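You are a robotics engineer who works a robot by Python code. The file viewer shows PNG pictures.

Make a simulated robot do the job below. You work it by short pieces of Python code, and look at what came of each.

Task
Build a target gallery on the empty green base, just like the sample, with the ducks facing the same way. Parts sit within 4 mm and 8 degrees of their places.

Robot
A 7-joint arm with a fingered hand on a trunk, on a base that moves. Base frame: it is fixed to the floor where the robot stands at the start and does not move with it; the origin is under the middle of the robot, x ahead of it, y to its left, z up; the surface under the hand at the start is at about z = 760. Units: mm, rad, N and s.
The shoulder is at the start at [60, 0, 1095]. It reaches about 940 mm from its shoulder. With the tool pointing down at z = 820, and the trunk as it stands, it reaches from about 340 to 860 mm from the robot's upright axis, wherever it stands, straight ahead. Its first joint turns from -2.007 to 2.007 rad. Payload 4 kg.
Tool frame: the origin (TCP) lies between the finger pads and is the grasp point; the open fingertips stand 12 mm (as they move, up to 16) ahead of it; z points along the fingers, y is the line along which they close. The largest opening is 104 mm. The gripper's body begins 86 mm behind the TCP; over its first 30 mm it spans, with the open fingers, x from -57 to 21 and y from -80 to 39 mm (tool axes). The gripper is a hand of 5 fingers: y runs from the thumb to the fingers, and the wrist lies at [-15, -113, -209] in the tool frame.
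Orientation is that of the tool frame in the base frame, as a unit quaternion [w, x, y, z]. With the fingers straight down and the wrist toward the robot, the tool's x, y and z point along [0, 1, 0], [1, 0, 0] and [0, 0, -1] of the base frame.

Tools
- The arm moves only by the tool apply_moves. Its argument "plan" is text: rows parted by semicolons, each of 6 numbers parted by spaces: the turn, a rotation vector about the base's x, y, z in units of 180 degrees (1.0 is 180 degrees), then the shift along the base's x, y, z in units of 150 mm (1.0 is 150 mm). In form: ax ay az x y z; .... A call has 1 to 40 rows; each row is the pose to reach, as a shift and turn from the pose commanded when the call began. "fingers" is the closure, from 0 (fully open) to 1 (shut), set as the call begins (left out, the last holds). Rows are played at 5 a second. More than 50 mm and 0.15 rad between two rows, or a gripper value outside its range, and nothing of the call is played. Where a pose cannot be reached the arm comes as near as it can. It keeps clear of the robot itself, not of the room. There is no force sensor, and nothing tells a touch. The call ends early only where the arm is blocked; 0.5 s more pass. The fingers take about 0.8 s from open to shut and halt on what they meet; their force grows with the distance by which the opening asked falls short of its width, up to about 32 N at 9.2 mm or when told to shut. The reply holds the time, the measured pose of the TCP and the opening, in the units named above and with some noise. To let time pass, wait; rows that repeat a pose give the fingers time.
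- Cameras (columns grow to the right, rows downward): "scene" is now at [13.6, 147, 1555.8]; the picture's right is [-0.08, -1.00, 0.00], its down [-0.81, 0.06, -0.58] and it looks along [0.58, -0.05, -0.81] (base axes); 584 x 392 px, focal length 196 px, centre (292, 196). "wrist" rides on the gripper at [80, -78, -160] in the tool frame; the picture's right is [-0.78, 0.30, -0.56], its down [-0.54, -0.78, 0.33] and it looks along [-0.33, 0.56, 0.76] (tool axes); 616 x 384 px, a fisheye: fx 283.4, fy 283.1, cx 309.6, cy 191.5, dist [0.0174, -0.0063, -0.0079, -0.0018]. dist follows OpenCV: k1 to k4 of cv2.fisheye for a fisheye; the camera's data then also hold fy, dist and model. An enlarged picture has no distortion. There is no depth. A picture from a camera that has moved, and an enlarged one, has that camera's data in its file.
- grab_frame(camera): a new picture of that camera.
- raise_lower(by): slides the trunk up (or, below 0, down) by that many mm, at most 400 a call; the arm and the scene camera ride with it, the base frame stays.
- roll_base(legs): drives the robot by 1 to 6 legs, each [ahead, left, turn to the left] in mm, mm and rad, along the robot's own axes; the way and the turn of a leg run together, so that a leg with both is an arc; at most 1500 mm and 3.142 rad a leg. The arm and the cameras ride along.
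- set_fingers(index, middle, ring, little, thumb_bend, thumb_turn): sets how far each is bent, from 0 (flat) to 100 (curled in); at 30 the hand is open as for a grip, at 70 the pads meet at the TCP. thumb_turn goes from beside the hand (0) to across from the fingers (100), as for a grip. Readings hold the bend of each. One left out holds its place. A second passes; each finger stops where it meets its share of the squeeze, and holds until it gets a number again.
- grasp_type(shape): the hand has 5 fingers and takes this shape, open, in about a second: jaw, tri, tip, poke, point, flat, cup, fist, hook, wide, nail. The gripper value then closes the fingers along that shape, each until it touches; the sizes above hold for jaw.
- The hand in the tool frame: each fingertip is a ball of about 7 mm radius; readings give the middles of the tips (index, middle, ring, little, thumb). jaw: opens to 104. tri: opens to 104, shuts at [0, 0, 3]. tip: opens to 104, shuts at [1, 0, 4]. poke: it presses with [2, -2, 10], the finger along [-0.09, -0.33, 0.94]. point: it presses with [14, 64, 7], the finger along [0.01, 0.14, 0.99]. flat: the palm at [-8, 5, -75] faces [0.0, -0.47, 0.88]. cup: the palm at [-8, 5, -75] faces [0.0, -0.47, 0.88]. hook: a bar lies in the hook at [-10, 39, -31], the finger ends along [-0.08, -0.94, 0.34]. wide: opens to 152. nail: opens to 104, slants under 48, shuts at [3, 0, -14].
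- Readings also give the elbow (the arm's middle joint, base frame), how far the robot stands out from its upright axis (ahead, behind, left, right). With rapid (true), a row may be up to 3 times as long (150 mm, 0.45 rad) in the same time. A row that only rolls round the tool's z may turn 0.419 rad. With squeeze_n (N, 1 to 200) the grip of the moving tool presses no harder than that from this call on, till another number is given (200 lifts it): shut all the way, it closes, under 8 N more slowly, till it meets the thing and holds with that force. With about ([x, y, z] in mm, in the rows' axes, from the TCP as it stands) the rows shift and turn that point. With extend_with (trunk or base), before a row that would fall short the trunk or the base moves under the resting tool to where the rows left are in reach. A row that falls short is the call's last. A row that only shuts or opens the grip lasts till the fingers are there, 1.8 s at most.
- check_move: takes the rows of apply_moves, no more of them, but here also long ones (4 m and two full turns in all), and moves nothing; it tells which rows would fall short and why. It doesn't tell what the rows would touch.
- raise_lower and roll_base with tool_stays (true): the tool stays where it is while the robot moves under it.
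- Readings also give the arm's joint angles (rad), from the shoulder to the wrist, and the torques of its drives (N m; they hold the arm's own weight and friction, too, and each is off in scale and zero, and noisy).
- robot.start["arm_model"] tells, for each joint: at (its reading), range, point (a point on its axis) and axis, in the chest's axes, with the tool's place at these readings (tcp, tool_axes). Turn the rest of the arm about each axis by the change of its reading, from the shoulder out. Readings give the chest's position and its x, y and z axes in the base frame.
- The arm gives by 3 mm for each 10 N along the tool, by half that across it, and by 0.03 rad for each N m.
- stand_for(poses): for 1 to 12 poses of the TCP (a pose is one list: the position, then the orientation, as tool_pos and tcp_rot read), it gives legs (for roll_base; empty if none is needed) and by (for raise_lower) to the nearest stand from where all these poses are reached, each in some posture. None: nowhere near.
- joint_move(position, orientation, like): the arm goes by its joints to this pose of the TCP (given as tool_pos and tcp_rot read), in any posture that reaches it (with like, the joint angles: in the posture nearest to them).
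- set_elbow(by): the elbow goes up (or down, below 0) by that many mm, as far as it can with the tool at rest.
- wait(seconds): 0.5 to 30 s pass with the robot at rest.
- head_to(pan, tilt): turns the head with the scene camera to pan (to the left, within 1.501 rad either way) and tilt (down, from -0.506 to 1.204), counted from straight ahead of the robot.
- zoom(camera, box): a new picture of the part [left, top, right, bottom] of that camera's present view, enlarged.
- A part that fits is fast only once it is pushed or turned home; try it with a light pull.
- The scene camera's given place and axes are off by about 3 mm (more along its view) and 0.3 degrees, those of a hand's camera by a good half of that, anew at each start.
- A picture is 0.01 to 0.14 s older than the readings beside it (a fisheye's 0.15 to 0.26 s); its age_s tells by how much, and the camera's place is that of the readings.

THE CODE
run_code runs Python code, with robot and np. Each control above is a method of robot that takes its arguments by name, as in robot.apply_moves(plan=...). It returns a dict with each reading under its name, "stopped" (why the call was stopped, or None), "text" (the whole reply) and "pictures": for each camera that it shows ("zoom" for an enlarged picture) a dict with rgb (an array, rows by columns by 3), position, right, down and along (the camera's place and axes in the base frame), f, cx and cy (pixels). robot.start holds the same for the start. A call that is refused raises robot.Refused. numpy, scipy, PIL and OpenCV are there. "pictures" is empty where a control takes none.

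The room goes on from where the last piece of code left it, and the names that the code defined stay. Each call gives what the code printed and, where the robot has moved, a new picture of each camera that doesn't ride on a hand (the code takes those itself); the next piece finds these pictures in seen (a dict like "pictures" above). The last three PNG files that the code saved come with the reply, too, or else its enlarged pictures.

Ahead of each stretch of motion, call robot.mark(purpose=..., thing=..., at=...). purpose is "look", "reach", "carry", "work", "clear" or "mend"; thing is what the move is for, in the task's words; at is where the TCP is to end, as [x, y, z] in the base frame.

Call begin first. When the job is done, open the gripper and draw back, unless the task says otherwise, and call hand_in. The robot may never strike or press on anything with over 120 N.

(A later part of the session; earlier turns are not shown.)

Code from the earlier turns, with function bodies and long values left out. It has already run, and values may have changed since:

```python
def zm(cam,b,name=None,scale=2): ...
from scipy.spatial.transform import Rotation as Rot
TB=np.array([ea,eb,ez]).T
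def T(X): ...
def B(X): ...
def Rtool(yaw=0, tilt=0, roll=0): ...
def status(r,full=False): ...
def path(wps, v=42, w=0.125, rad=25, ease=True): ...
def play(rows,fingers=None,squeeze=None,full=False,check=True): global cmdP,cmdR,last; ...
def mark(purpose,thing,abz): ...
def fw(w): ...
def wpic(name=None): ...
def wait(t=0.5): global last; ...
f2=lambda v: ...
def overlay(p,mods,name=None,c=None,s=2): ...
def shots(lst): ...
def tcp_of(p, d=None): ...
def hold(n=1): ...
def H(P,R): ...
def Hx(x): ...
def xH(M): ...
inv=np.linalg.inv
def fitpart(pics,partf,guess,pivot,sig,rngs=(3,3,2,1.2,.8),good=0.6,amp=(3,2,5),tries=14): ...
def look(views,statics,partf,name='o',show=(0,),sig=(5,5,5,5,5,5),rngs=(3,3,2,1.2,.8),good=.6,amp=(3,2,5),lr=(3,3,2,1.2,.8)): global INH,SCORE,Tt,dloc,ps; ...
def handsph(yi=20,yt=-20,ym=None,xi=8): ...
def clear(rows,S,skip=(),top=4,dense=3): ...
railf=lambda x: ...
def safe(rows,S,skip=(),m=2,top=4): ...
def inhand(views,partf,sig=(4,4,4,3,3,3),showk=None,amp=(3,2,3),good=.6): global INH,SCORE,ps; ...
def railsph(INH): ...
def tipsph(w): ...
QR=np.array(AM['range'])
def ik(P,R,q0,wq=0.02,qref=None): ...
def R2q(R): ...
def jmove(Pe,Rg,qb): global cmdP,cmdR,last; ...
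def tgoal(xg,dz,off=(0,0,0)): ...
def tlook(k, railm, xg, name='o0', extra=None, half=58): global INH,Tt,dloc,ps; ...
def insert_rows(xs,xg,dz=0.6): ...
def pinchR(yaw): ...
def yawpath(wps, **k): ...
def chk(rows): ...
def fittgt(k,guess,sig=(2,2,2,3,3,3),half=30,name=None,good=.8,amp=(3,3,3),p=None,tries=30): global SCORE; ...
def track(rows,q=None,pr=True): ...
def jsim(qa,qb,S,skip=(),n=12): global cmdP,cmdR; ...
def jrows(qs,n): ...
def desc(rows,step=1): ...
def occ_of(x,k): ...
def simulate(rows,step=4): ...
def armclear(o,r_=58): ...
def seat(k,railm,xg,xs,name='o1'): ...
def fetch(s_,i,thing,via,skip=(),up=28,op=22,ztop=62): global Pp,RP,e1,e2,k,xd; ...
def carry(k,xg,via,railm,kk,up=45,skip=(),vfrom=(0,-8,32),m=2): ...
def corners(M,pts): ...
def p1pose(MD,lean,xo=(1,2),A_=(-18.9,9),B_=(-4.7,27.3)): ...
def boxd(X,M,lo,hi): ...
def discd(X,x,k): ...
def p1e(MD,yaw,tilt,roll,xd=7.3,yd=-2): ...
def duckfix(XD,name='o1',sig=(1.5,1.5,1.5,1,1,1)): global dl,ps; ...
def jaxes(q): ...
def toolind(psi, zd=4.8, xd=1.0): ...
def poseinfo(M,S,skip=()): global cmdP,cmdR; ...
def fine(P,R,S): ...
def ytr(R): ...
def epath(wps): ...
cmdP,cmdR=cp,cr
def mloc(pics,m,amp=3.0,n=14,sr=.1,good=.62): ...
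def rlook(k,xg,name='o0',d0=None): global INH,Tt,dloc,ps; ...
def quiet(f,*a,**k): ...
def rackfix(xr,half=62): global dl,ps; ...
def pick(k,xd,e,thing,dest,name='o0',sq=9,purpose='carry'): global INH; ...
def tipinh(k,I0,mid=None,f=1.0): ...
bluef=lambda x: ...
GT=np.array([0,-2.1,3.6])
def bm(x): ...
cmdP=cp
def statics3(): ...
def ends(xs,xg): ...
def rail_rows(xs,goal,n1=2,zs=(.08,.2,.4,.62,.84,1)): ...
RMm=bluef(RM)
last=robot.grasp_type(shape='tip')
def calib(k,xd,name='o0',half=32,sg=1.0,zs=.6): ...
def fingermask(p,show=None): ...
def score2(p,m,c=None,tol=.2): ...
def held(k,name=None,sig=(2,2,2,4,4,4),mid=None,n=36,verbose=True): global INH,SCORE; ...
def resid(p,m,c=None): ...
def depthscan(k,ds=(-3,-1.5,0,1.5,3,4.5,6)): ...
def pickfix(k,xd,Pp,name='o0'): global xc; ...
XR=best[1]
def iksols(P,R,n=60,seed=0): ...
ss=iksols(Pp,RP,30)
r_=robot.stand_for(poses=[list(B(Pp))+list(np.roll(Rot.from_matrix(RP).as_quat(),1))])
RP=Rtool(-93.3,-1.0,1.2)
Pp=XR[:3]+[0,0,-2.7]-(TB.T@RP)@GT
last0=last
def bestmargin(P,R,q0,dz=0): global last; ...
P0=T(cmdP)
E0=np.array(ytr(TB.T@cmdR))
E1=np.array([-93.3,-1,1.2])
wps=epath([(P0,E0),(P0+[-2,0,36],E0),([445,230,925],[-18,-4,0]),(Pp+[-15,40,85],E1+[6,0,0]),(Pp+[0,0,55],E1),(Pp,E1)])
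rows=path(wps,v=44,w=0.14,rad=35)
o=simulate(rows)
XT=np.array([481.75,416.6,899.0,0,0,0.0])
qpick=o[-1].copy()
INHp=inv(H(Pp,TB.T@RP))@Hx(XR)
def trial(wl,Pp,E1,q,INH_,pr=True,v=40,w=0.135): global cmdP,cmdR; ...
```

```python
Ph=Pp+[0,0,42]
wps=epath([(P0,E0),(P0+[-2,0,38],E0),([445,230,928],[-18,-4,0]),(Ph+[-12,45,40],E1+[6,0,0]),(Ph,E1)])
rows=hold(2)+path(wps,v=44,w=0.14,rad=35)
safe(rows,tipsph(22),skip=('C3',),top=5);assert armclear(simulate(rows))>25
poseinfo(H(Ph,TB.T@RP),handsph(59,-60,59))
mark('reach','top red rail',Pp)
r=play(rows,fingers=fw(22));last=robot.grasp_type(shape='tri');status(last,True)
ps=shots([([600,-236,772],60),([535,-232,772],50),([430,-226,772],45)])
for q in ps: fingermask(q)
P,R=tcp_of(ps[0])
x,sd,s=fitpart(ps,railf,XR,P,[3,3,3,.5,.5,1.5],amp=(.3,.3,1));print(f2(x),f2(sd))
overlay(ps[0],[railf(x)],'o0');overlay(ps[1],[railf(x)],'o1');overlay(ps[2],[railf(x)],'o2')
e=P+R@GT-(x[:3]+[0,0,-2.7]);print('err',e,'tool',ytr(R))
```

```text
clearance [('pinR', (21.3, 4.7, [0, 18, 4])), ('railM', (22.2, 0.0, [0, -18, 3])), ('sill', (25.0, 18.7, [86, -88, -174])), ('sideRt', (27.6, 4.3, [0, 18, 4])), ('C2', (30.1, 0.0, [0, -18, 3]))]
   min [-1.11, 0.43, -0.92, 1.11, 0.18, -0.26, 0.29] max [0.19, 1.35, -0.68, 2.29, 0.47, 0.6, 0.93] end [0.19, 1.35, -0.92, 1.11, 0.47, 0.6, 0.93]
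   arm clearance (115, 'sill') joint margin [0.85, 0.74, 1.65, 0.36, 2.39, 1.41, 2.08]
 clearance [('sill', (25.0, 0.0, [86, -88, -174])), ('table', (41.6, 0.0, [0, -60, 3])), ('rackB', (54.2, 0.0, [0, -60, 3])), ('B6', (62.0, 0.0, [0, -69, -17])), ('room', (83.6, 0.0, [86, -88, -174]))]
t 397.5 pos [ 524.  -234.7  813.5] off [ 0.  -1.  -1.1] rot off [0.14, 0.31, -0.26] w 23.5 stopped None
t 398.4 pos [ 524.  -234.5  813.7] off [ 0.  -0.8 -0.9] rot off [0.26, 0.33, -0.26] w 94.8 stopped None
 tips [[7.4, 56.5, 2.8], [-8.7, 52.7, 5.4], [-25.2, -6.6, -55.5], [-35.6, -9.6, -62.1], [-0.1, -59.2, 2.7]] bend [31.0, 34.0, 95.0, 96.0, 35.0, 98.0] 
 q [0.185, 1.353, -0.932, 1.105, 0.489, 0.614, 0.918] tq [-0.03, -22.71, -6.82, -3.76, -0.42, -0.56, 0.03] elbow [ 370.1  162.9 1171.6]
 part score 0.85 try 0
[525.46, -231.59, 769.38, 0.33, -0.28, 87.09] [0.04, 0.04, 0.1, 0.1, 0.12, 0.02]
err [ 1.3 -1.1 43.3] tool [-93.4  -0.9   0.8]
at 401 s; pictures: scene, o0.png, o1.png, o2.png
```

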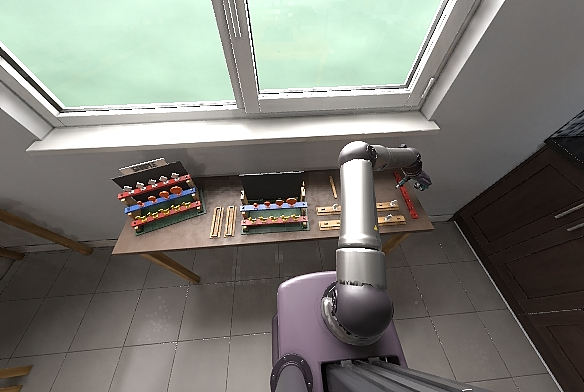

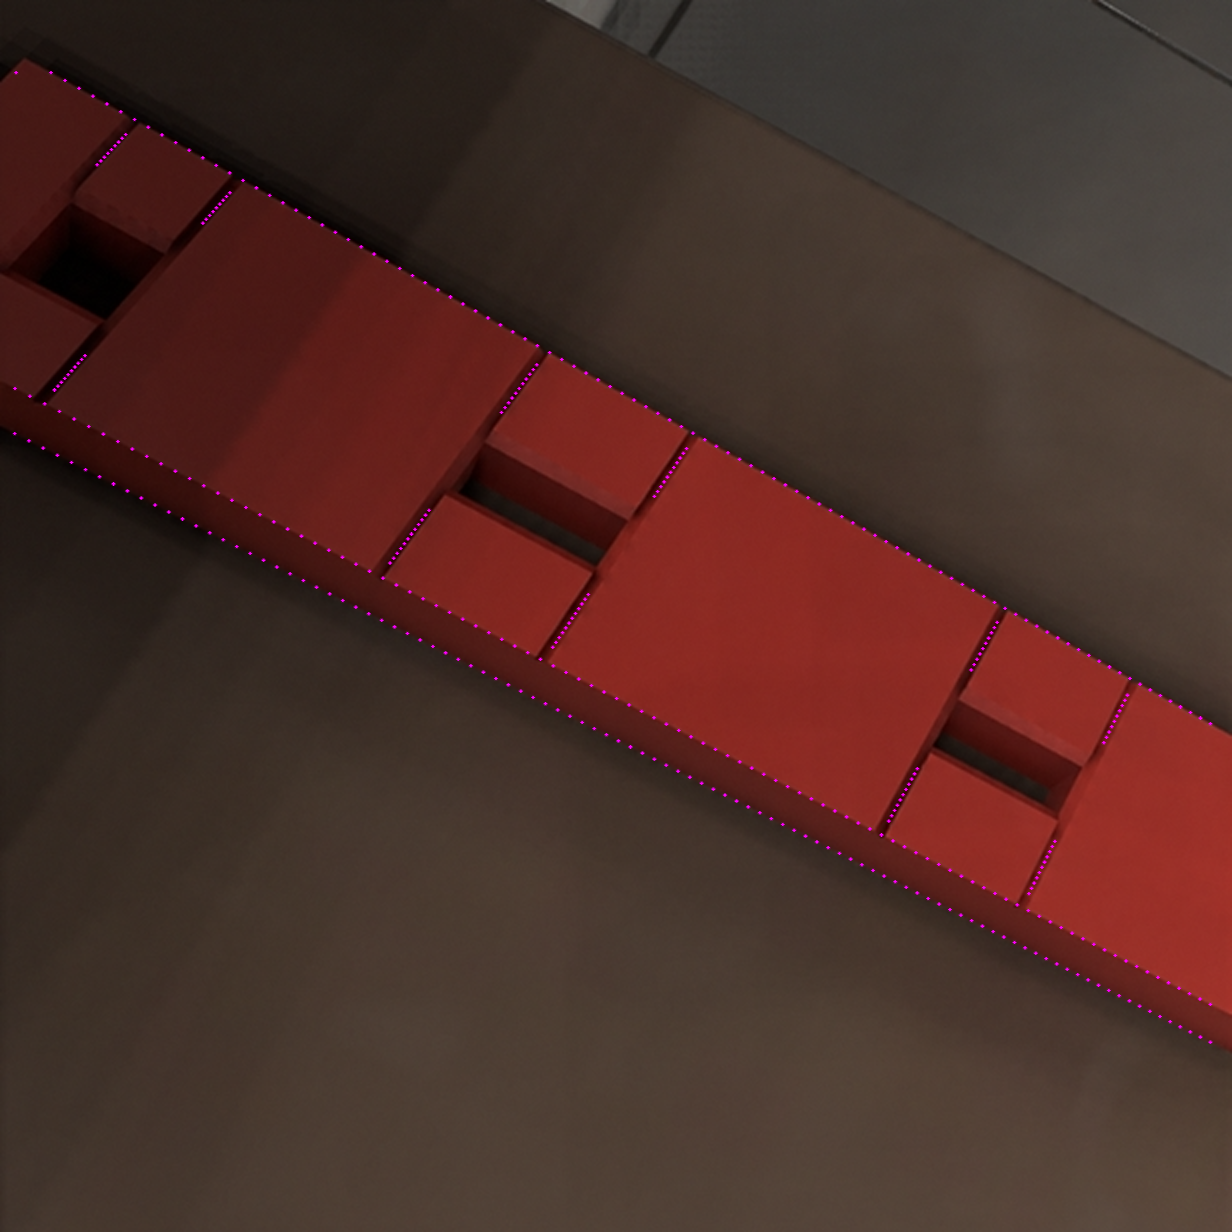

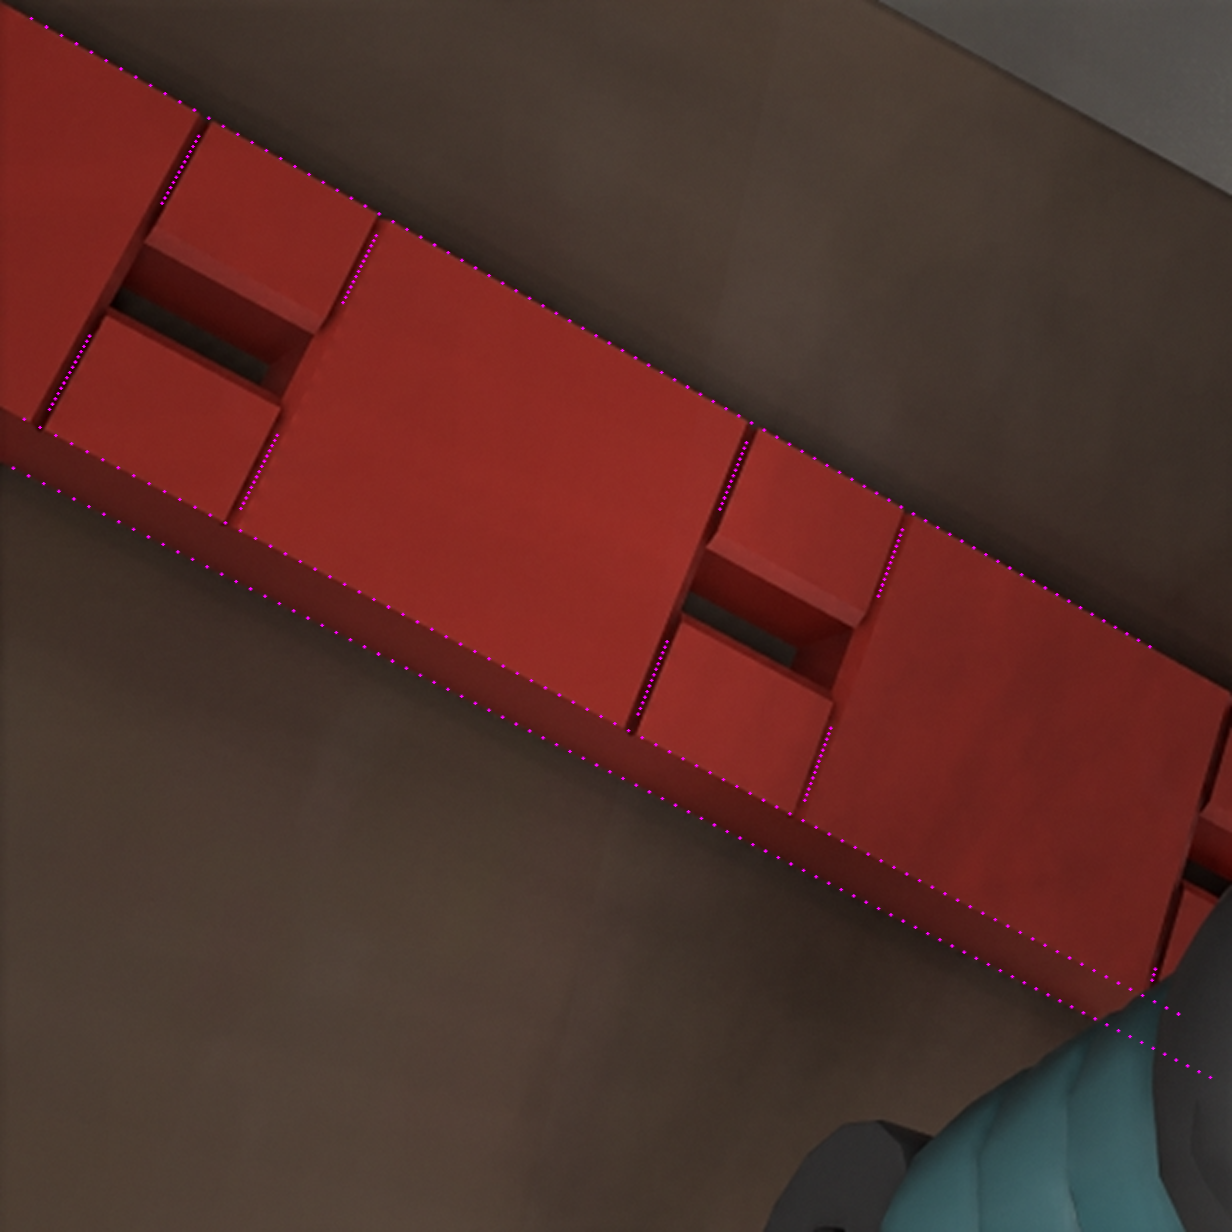

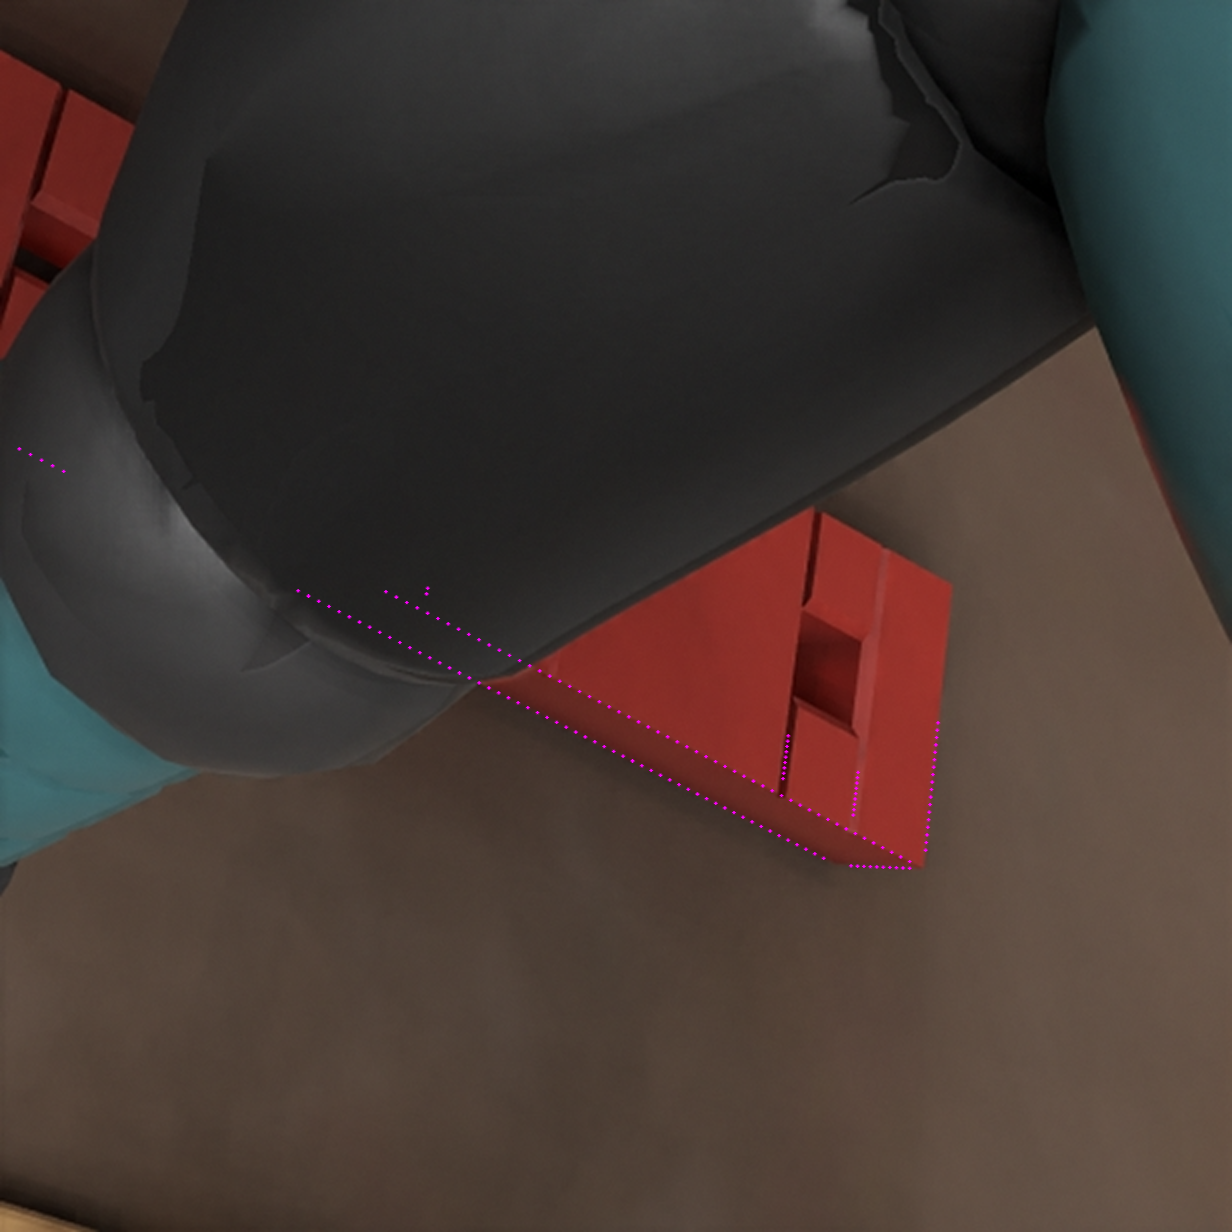

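```python
xr=x.copy()
E1=np.array([-92.8,-1.2,1.3]);RP=Rtool(*E1);Pp=T(cmdP)-[1.3,-1.0,43.2]
rows=hold(1)+path([(Pp,RP)],v=15)
r=play(rows,fingers=fw(36))
r=play(hold(2),fingers=1,squeeze=10);status(r,True)
W=wpic();P,R=tcp_of(W);INH=inv(H(P,R))@Hx(xr)
x=inhand([([600,-236,772],62),([540,-232,772],45),([430,-226,772],45)],railf,sig=(2,2,2,1,1,1),showk=1)
print((np.array(last['fingertips'])[[0,1,4]]-INH[:3,3])@INH[:3,:3]);print(xH(INH))
```

```text
t 405.9 pos [ 523.6 -235.   772.8] off [ 0.9 -2.3  1.4] rot off [-0.06, 0.0, -0.17] w 35.8 stopped None
t 407.5 pos [ 522.5 -234.2  772.5] off [-0.2 -1.5  1.1] rot off [-0.05, -0.11, -0.17] w 18.6 stopped None
t 407.5 pos [ 522.5 -234.2  772.5] off [-0.2 -1.5  1.1] rot off [-0.05, -0.11, -0.17] w 18.6 stopped None
 tips [[9.1, 13.6, 3.7], [-8.2, 13.2, 4.2], [-25.4, -6.8, -60.2], [-36.3, -6.8, -65.2], [-0.9, -20.1, 2.8]] bend [64.0, 65.0, 98.0, 99.0, 61.0, 100.0] 
 q [0.194, 1.426, -0.908, 1.091, 0.503, 0.546, 0.948] tq [0.9, -20.63, -6.37, -2.65, -0.44, -0.52, 0.03] elbow [ 368.9  160.5 1146.2]
 part score 0.65 try 0
 part [523.53, -231.38, 770.33, 0.53, -0.34, 87.26] change [-1.93, 0.2, 0.95, 0.2, -0.06, 0.17] sd [0.04, 0.04, 0.09, 0.1, 0.13, 0.02]
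[[-15.4  -8.5  -1.3]
 [-15.    8.8  -2.2]
 [ 18.3   1.4  -1.7]]
[   0.6   -1.7    1.7 -125.5  126.     0.4]
at 408 s; pictures: scene, o0.png
```

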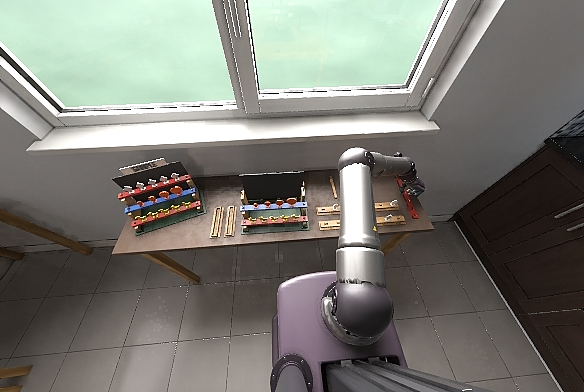

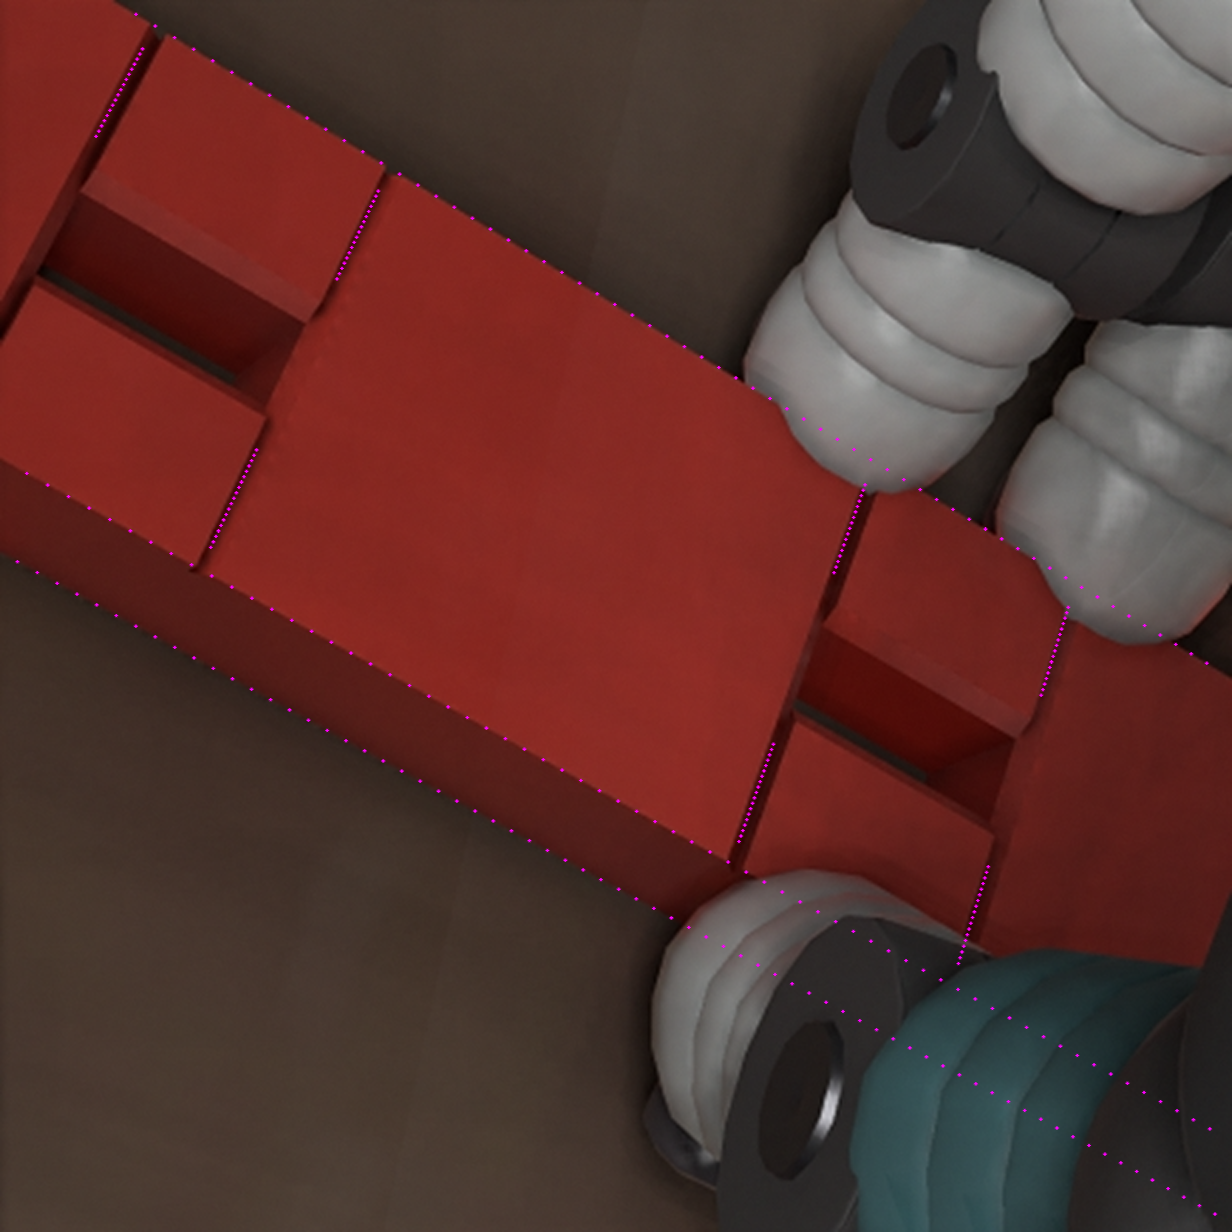

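```python
mark('carry','top red rail',XT[:3]+[-2,0,0])
P0=T(cmdP);R_=cmdR
r=play([(B(P0+[0,0,z]),R_) for z in (1.5,5,10,14,16)]);r=wait(0.8);status(r,True)
VV=[([600,-236,788],62),([540,-232,788],45),([430,-226,788],45)]
x=inhand(VV,railf,sig=(2,2,2,3,3,2),showk=1)
print((np.array(last['fingertips'])[[0,1,4]]-INH[:3,3])@INH[:3,:3]);print(xH(INH))
```

```text
t 409.0 pos [ 523.8 -233.9  789.4] off [ 1.1 -1.2  2. ] rot off [-0.09, 0.23, -0.29] w 18.0 stopped None
t 409.8 pos [ 523.8 -234.   789.3] off [ 1.1 -1.3  1.9] rot off [-0.09, 0.23, -0.29] w 17.7 stopped None
 tips [[8.6, 14.5, 4.0], [-8.8, 15.4, 4.2], [-25.5, -5.3, -64.3], [-37.1, -5.2, -70.8], [0.3, -18.9, 3.4]] bend [64.0, 64.0, 100.0, 100.0, 61.0, 100.0] 
 q [0.185, 1.393, -0.915, 1.11, 0.494, 0.559, 0.935] tq [0.11, -23.62, -7.74, -3.76, -0.4, -0.68, 0.07] elbow [ 368.   164.2 1157.7]
 part score 0.63 try 0
 part [524.55, -232.71, 786.73, 1.21, 0.27, 86.48] change [0.41, -0.39, -0.29, 0.7, 0.39, -0.89] sd [0.04, 0.04, 0.09, 0.1, 0.13, 0.03]
[[-15.8  -7.8  -1.2]
 [-16.9   9.5  -2. ]
 [ 17.5   0.8  -2. ]]
[   1.    -1.4    2.  -126.   124.5   -0.2]
at 410 s; pictures: scene, o0.png
```

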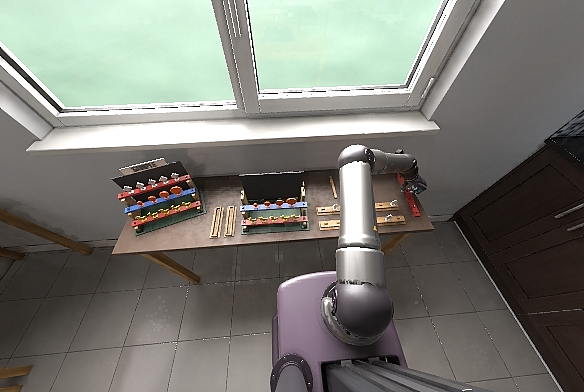

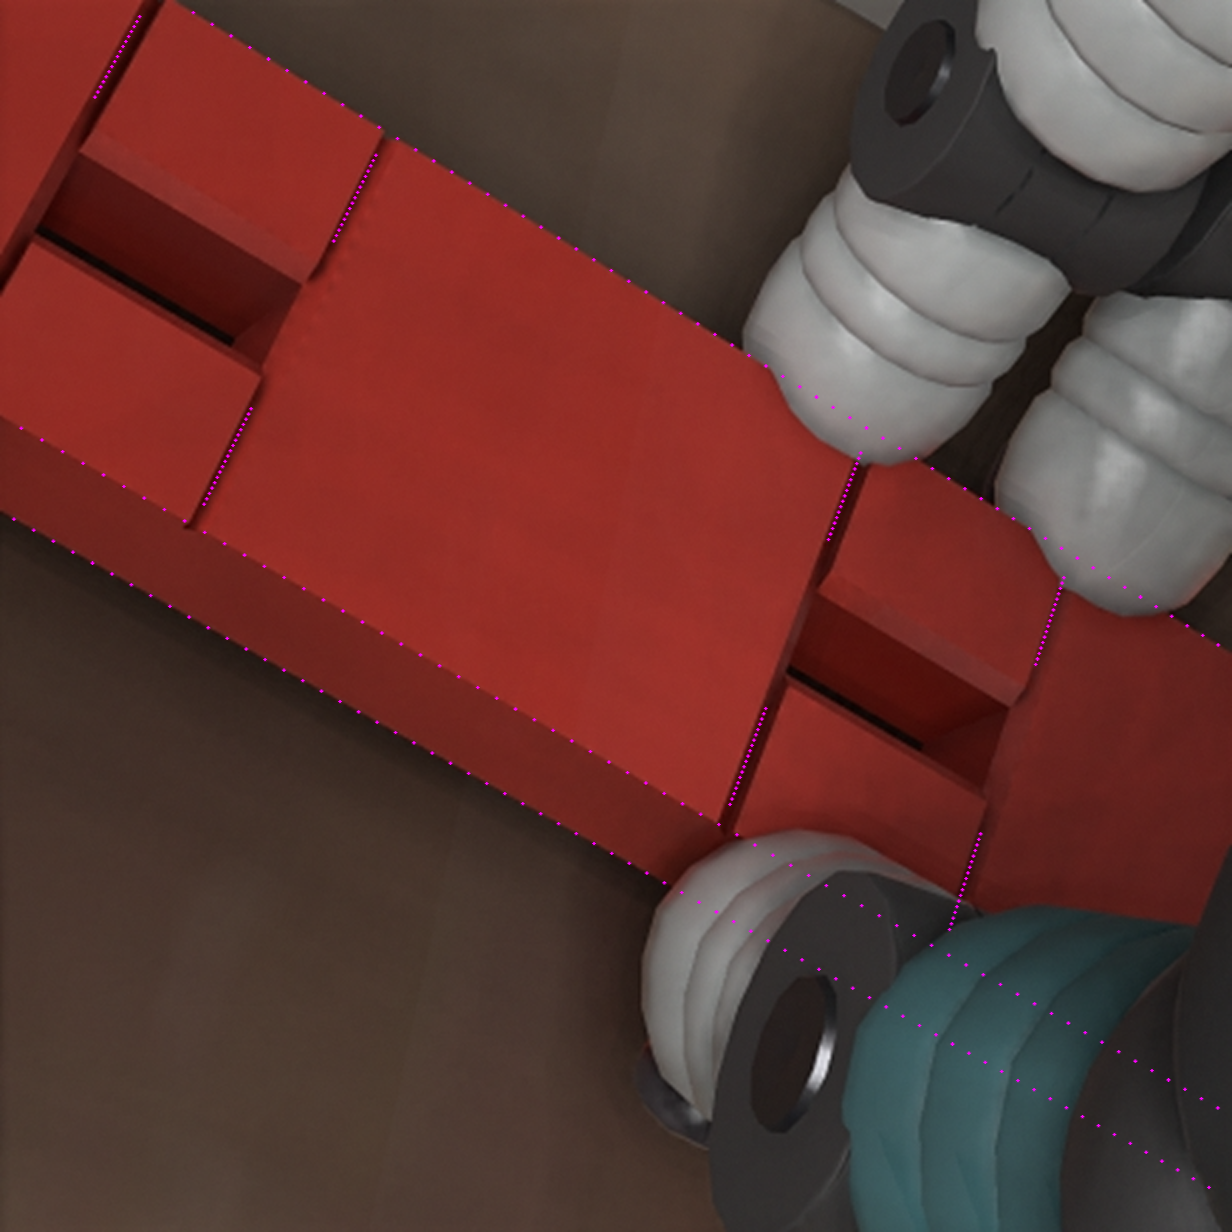

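```python
P0=T(cmdP);E0=np.array(ytr(TB.T@cmdR))
wl=[(P0+[-10,15,40],E0+[3,0,0]),([505,-140,890],[-55,-1,1.3]),([490,10,945],[15,-1,1.3]),([475,160,985],[85,-1,1.3])]
rows,o=trial(wl,P0,E0,np.array(last['joint angles']),INH,v=38,w=0.13)
assert len(rows)<=40
safe(rows,np.vstack([handsph(15,-19,15),railsph(INH)]),skip=('table',),m=15)
r=play(rows);r=wait();status(r,True)
W=wpic('o2');P,R=tcp_of(W);Mr=H(P,R)@INH
VV=[((Mr@[0,y,0,1])[:3],h) for y,h in ((-76,62),(-16,45),(95,45))]
x=inhand(VV,railf,sig=(2,2,2,3,3,2),showk=1)
print((np.array(last['fingertips'])[[0,1,4]]-INH[:3,3])@INH[:3,:3]);print(xH(INH))
```

```text
clearance [('sill', (36.7, 1.0, [86, -88, -174])), ('B6', (38.9, 4.0, [-49, -2, 5])), ('rackF', (42.6, 0.3, [-129, -3, 2])), ('rackB', (45.4, 0.7, [-89, -3, 4])), ('room', (58.1, 0.0, [131, 0, 12])), ('stick2', (87.2, 5.3, [131, 0, 12]))]
   arm clearance (121, 'sill') joint margin [0.61, 0.96, 1.34, 0.86, 2.37, 0.84, 1.52]
27 max step 0.17
[[ 0.2  1.4 -0.9  1.2  0.5  0.5  0.9]
 [ 0.2  1.1 -0.7  1.4  0.4  0.3  0.5]
 [ 0.4  0.8 -0.3  1.6  0.3  0.1  0.1]
 [ 0.8  0.7  0.2  1.8  0.1  0.1 -0.2]
 [ 1.1  0.7  0.6  1.8 -0.   0.2 -0.6]
 [ 1.3  0.8  0.9  1.8 -0.1  0.4 -0.8]
 [ 1.3  0.8  1.1  1.7 -0.2  0.6 -1.1]
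 [ 1.3  0.9  1.1  1.7 -0.2  0.9 -1.3]
 [ 1.2  1.   1.2  1.6 -0.2  1.1 -1.4]] [ 1.1  1.   1.2  1.6 -0.3  1.2 -1.5]
 clearance [('sill', (36.7, 1.0, [86, -88, -174])), ('B6', (38.9, 4.0, [-49, -2, 5])), ('rackF', (42.6, 0.3, [-129, -3, 2])), ('rackB', (45.4, 0.7, [-89, -3, 4]))]
t 415.6 pos [474.8 157.3 984.6] off [-0.2 -2.7 -0.4] rot off [0.21, 0.23, -0.2] w 18.1 stopped None
t 416.1 pos [475.  157.3 984.6] off [-0.  -2.7 -0.4] rot off [0.32, 0.25, -0.31] w 17.9 stopped None
 tips [[9.2, 14.3, 4.4], [-9.3, 14.7, 4.1], [-25.5, -5.3, -64.3], [-37.1, -5.2, -70.8], [0.7, -21.0, 2.8]] bend [64.0, 64.0, 100.0, 100.0, 61.0, 100.0] 
 q [1.134, 0.991, 1.229, 1.559, -0.262, 1.171, -1.475] tq [0.14, -16.78, 6.32, -4.55, 1.02, -0.03, 0.06] elbow [ 157.4  -38.5 1290. ]
 part score 0.66 try 0
 part [472.93, 158.14, 981.34, -0.42, 0.23, -94.71] change [0.97, -0.11, -0.5, -0.33, 1.15, 1.21] sd [0.03, 0.03, 0.07, 0.13, 0.1, 0.02]
[[-15.8  -9.1  -1.3]
 [-16.    9.4  -1.4]
 [ 19.6  -0.9  -0.8]]
[   0.    -1.4    2.5 -125.4  126.6    0.4]
at 416 s; pictures: scene, o2.png, o0.png
```

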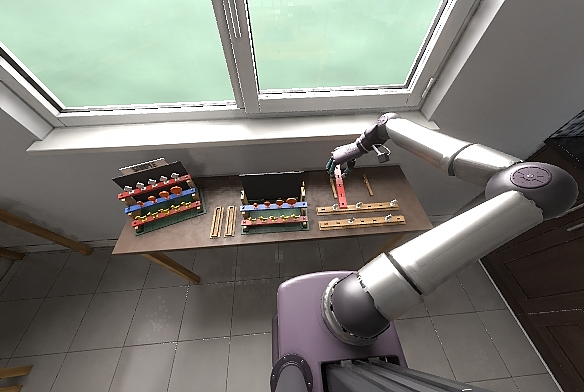

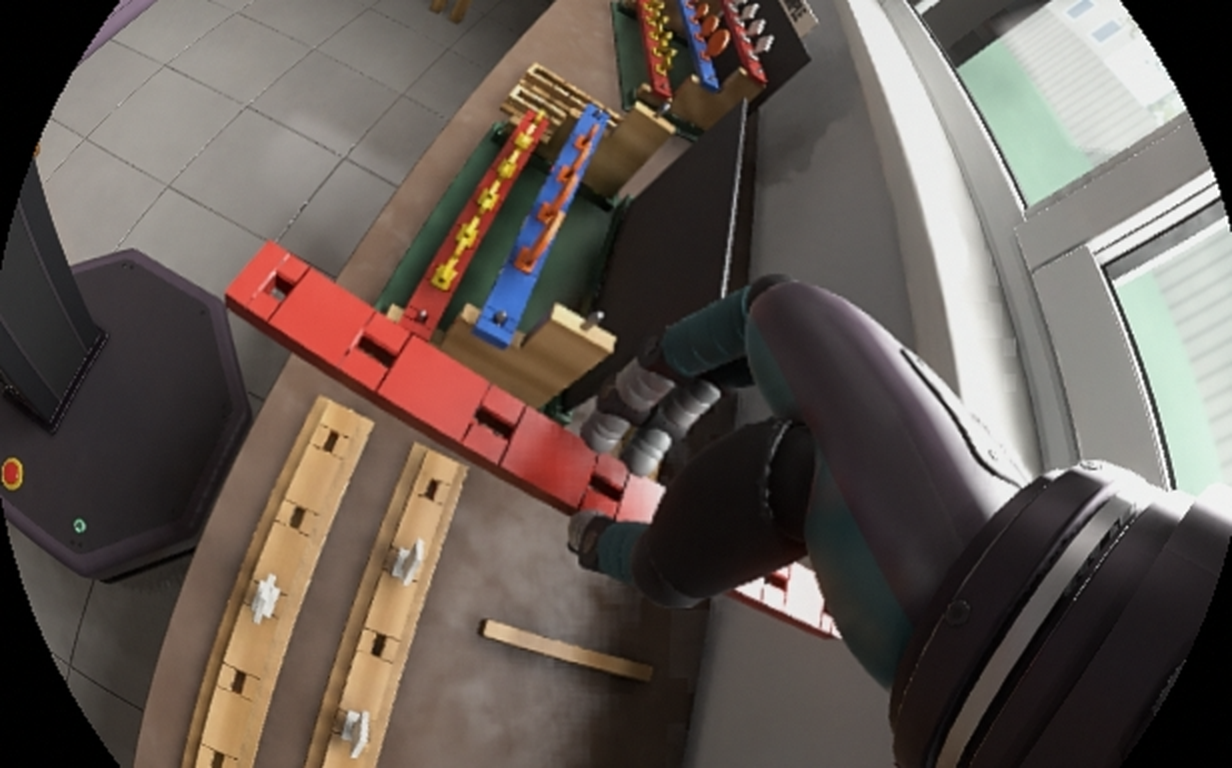

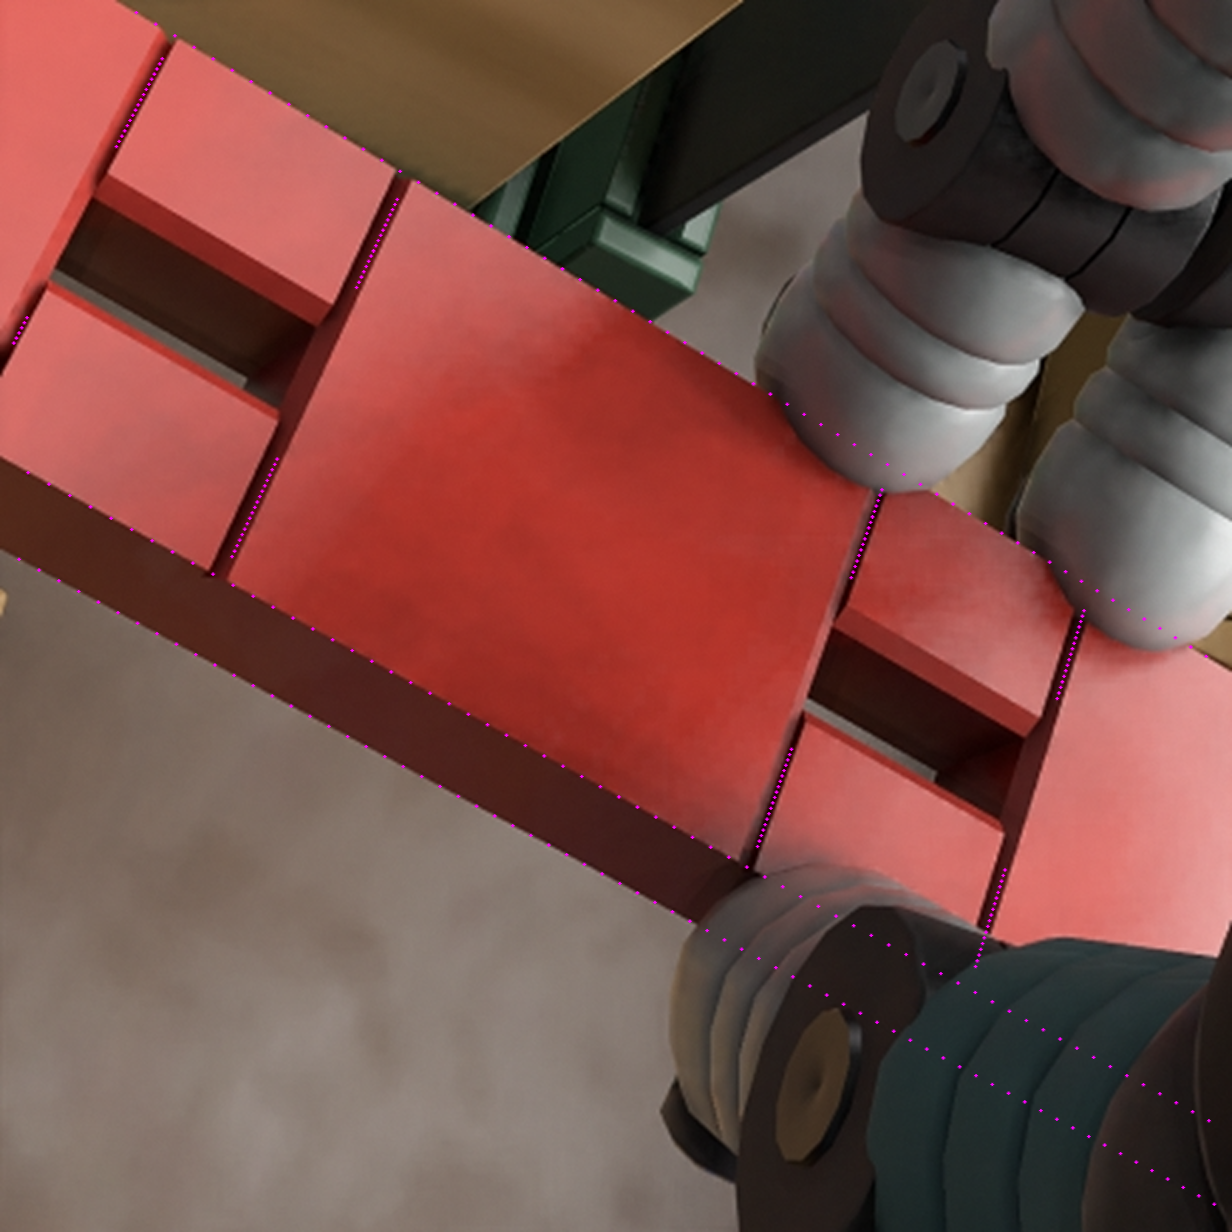

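```python
Mg=Hx(XT+[-2.0,0,26,0,-4.5,0])@inv(INH);Pg=Mg[:3,3];Eg=np.array(ytr(Mg[:3,:3]));Eg[0]+=360*(Eg[0]<0);print(Pg,Eg)
P0=T(cmdP);E0=np.array(ytr(TB.T@cmdR))
wl=[([468,320,996],[150,0.5,1.3]),([467,410,978],Eg-[1,0,0]),(Pg+[-4,0,22],Eg),(Pg,Eg)]
rows,o=trial(wl,P0,E0,np.array(last['joint angles']),INH,v=38,w=0.13)
for P_,R_ in rows: print(np.round(T(P_)),np.round(ytr(TB.T@R_)))
for dz in (26,12,6,0):
    poseinfo(Hx(XT+[0,0,dz,0,-4.5,0])@inv(INH),handsph(15,-19.5,15))
```

```text
[478.2 416.7 927.4] [179.5   3.    1.1]
 clearance [('pinR', (0.5, 15.7, [130, -3, 10])), ('pinL', (0.5, 15.7, [-130, 0, 5])), ('wall', (7.0, 15.7, [0, -32, -39])), ('sideRt', (17.0, 15.7, [130, -3, 10])), ('sideLt', (17.0, 15.7, [-130, 0, 5])), ('C2', (28.1, 15.7, [8, 15, 4]))]
   arm clearance (106, 'sill') joint margin [0.85, 1.31, 1.28, 1.1, 2.17, 0.18, 0.77]
16 max step 0.08
[[ 1.1  1.   1.2  1.6 -0.3  1.2 -1.5]
 [ 0.9  1.   1.3  1.5 -0.3  1.4 -1.6]
 [ 0.7  1.1  1.3  1.4 -0.4  1.6 -1.8]
 [ 0.5  1.1  1.3  1.3 -0.5  1.7 -2. ]
 [ 0.2  1.2  1.3  1.2 -0.6  1.8 -2.2]
 [ 0.2  1.3  1.2  1.1 -0.7  1.8 -2.2]] [ 0.2  1.3  1.2  1.1 -0.7  1.8 -2.2]
[475. 167. 986.] [88. -1.  1.]
[474. 182. 987.] [94. -1.  1.]
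[473. 200. 988.] [101.  -1.   1.]
[472. 218. 989.] [109.  -0.   1.]
[472. 237. 990.] [116.  -0.   1.]
[471. 255. 992.] [124.  -0.   1.]
[470. 273. 993.] [131.   0.   1.]
[469. 291. 994.] [138.   0.   1.]
[468. 310. 995.] [146.   0.   1.]
[468. 331. 994.] [153.   1.   1.]
[468. 354. 989.] [161.   1.   1.]
[467. 377. 985.] [168.   2.   1.]
[467. 400. 980.] [175.   3.   1.]
[471. 414. 961.] [179.   3.   1.]
[476. 417. 939.] [179.   3.   1.]
[478. 417. 927.] [179.   3.   1.]
 clearance [('wall', (4.9, 0.0, [0, -32, -39])), ('C2', (29.4, 0.0, [8, 15, 4])), ('C1', (33.8, 0.0, [-9, 21, 1])), ('C3', (47.1, 0.0, [9, 24, -5])), ('railM', (63.4, 0.0, [-9, 15, 4]))]
 clearance [('wall', (1.6, 0.0, [0, -34, -50])), ('C2', (18.1, 0.0, [9, 24, -5])), ('C1', (20.7, 0.0, [-9, 28, -3])), ('C3', (41.3, 0.0, [9, 29, -9])), ('railM', (49.9, 0.0, [-9, 15, 4]))]
 clearance [('wall', (0.6, 0.0, [0, -34, -50])), ('C2', (13.4, 0.0, [9, 24, -5])), ('C1', (15.4, 0.0, [-9, 28, -3])), ('C3', (39.6, 0.0, [9, 29, -9])), ('railM', (44.1, 0.0, [-9, 15, 4]))]
 clearance [('wall', (0.6, 0.0, [0, -34, -50])), ('C2', (8.5, 0.0, [9, 29, -9])), ('C1', (9.8, 0.0, [-9, 34, -6])), ('railM', (38.4, 0.0, [-9, 15, 4])), ('C3', (38.6, 0.0, [9, 29, -9]))]
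at 416 s; pictures: none, as the robot has not moved
```

```python
r=play(rows);r=wait();status(r,True)
W=wpic('o2')
def statics4():
    s=statics3();return np.concatenate([s[0],RMm[0]]),s[1]+RMm[1]
V3=[([482,388,920],55),([475,298,905],58),([470,520,905],50),([438,360,853],55)]
xs=look(V3,statics4(),railf,show=(1,2),sig=(3,3,3,3,4,3));ends(xs,XT)
print((np.array(last['fingertips'])[[0,1,4]]-INH[:3,3])@INH[:3,:3]);print(xH(INH))
```

```text
t 420.6 pos [480.3 415.2 928.3] off [ 2.  -1.5  0.9] rot off [0.16, 0.31, -0.42] w 0.1 stopped None
t 421.1 pos [480.3 415.2 928.3] off [ 2.  -1.5  0.9] rot off [0.16, 0.31, -0.42] w 0.1 stopped None
 tips [[8.3, 4.6, 3.7], [-8.0, 2.7, 3.3], [-25.2, -4.8, -65.1], [-35.7, -7.2, -69.9], [-0.2, -2.7, 1.7]] bend [71.0, 71.0, 100.0, 100.0, 70.0, 100.0] 
 q [0.18, 1.257, 1.225, 1.138, -0.684, 1.796, -2.236] tq [-0.05, -20.79, 5.66, -2.9, 0.63, 0.5, 0.04] elbow [ 360.2  166.5 1198.4]
 part score 0.11 try 8
 in-hand change [0.7, -0.35, 0.79, 4.06, -2.37, 3.5] sd [0.06, 0.07, 0.12, 0.09, 0.34, 0.05]
 fit n,med mm: [(29, 0.32), (98, 0.2), (107, 0.05), (34, 0.22)]
 loc corr [0.42, 0.9, -1.64, -0.03, -0.01, -0.33] true tcp [480.7 414.8 926.5] true-cmd [ 2.4 -1.8 -1. ] rot [0.08, 0.29, -0.58]
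 part [482.86, 414.41, 924.8, 4.1, -6.58, 2.92]
  hole L [-4.82, -1.95, 34.67]
  hole R [9.25, -0.97, 17.12]
[[-7.4 -7.6 -0.8]
 [-4.4  8.5 -2. ]
 [ 0.6  0.5 -0. ]]
[   0.4   -2.1    1.8 -118.5  126.8   -1.5]
at 421 s; pictures: scene, o1.png, o2.png
```

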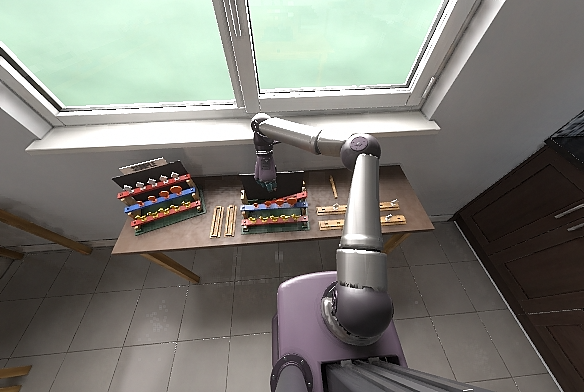

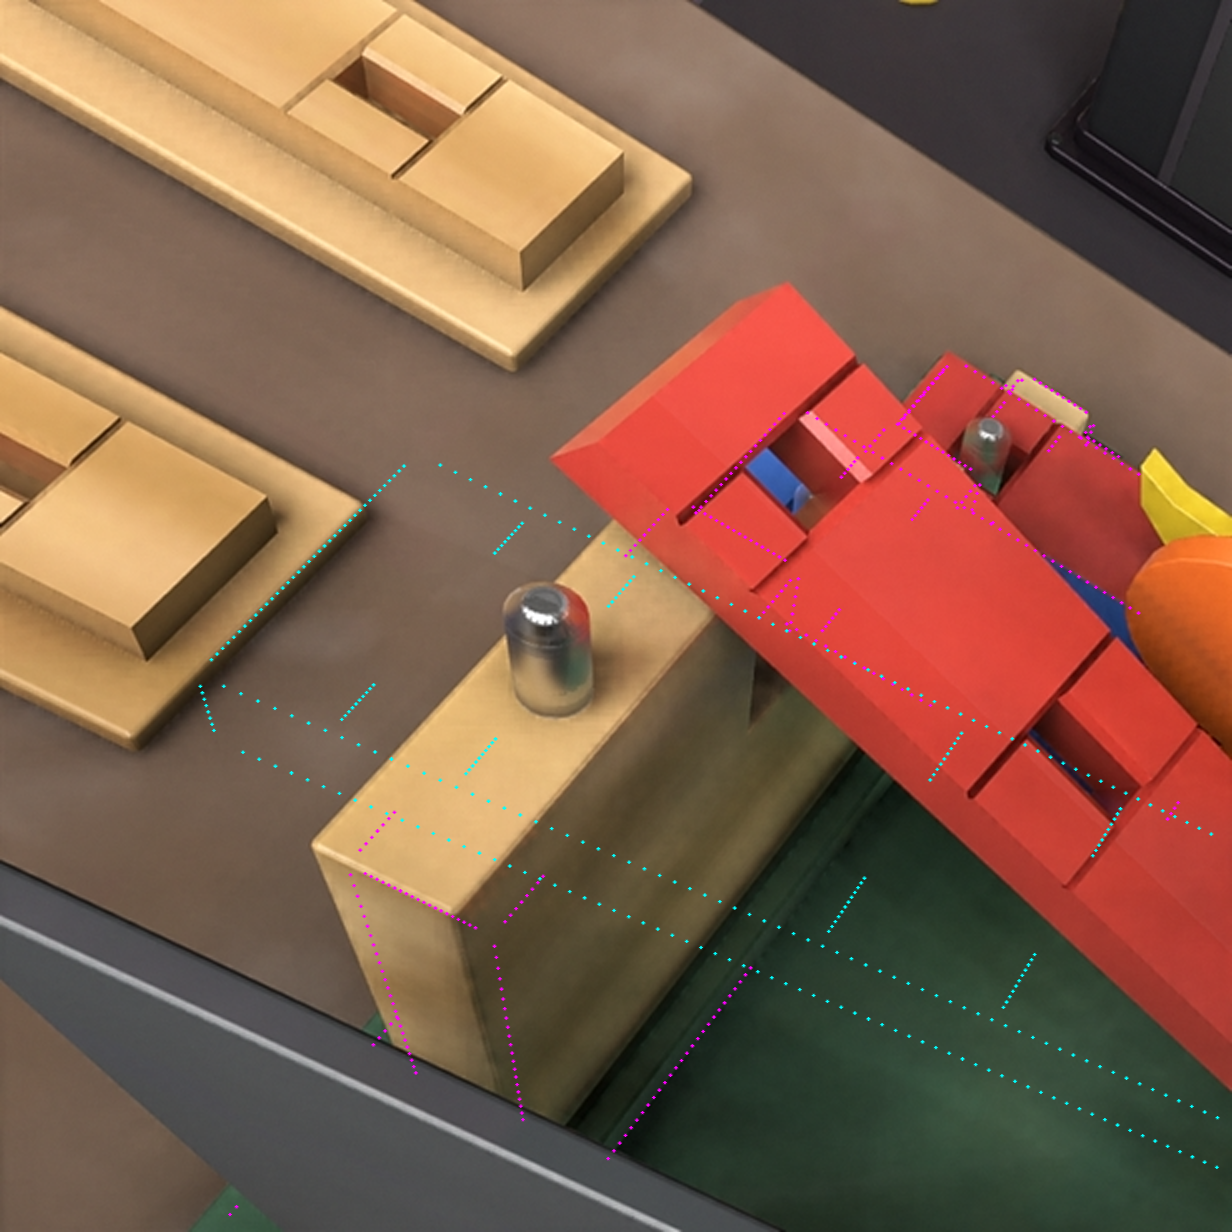

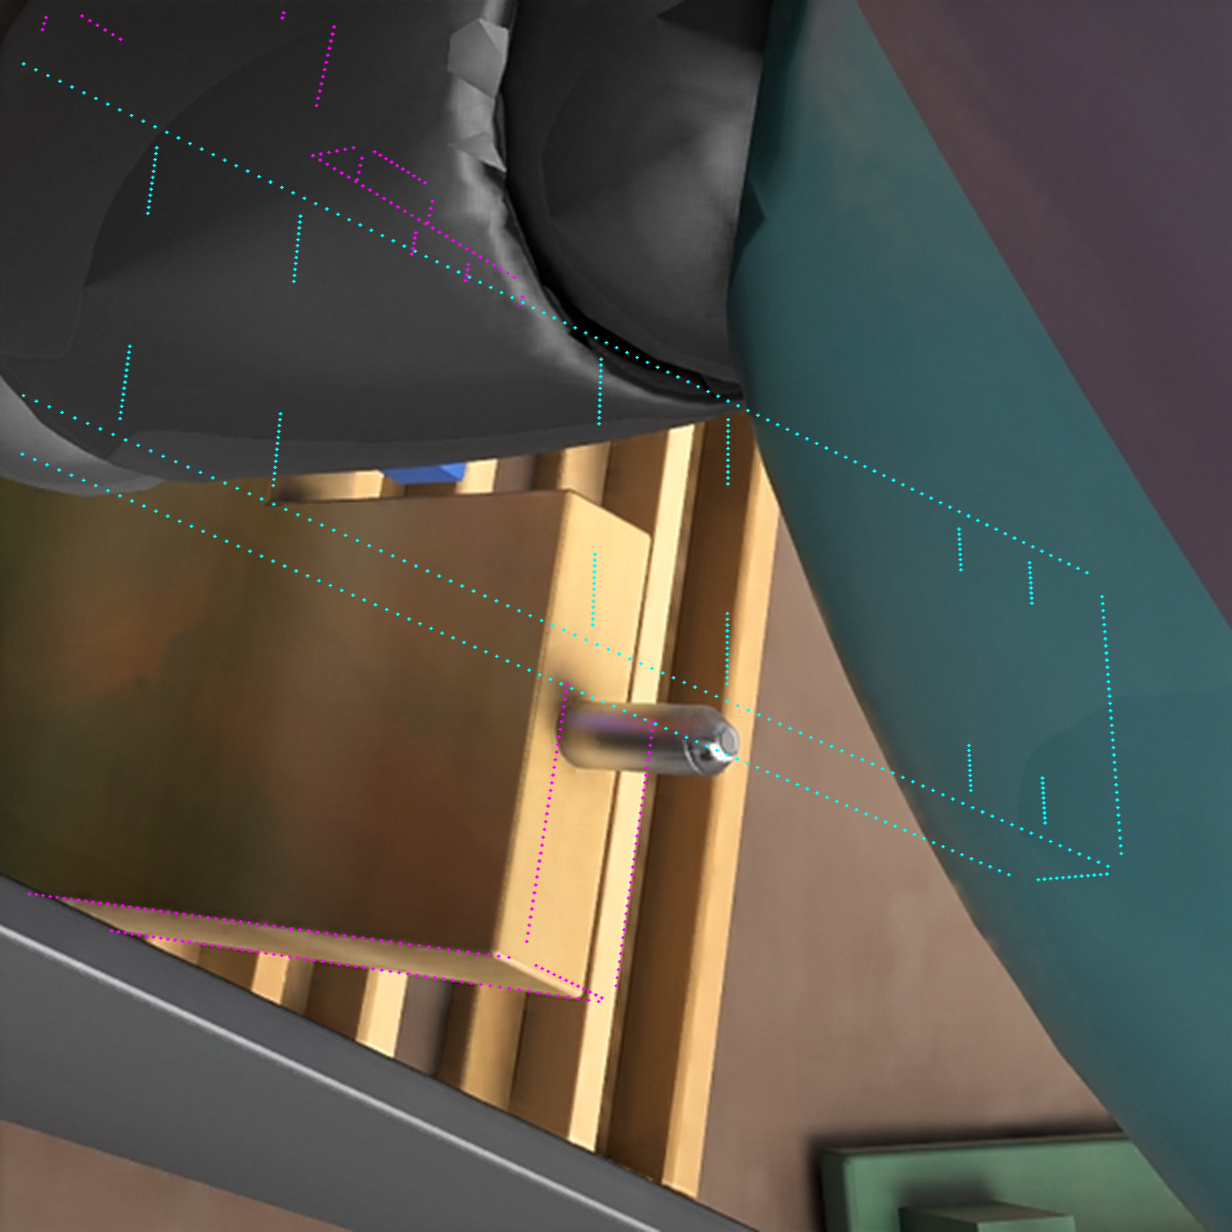

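```python
sc=robot.grab_frame(camera='scene')['pictures']['scene']
pzA=zm('scene',[232,165,318,240],'o0')
W=wpic('o1')
pzB=zm('scene',[238,190,278,217+8],'o2')
```

```text
at 421 s; pictures: o0.png, o1.png, o2.png
```

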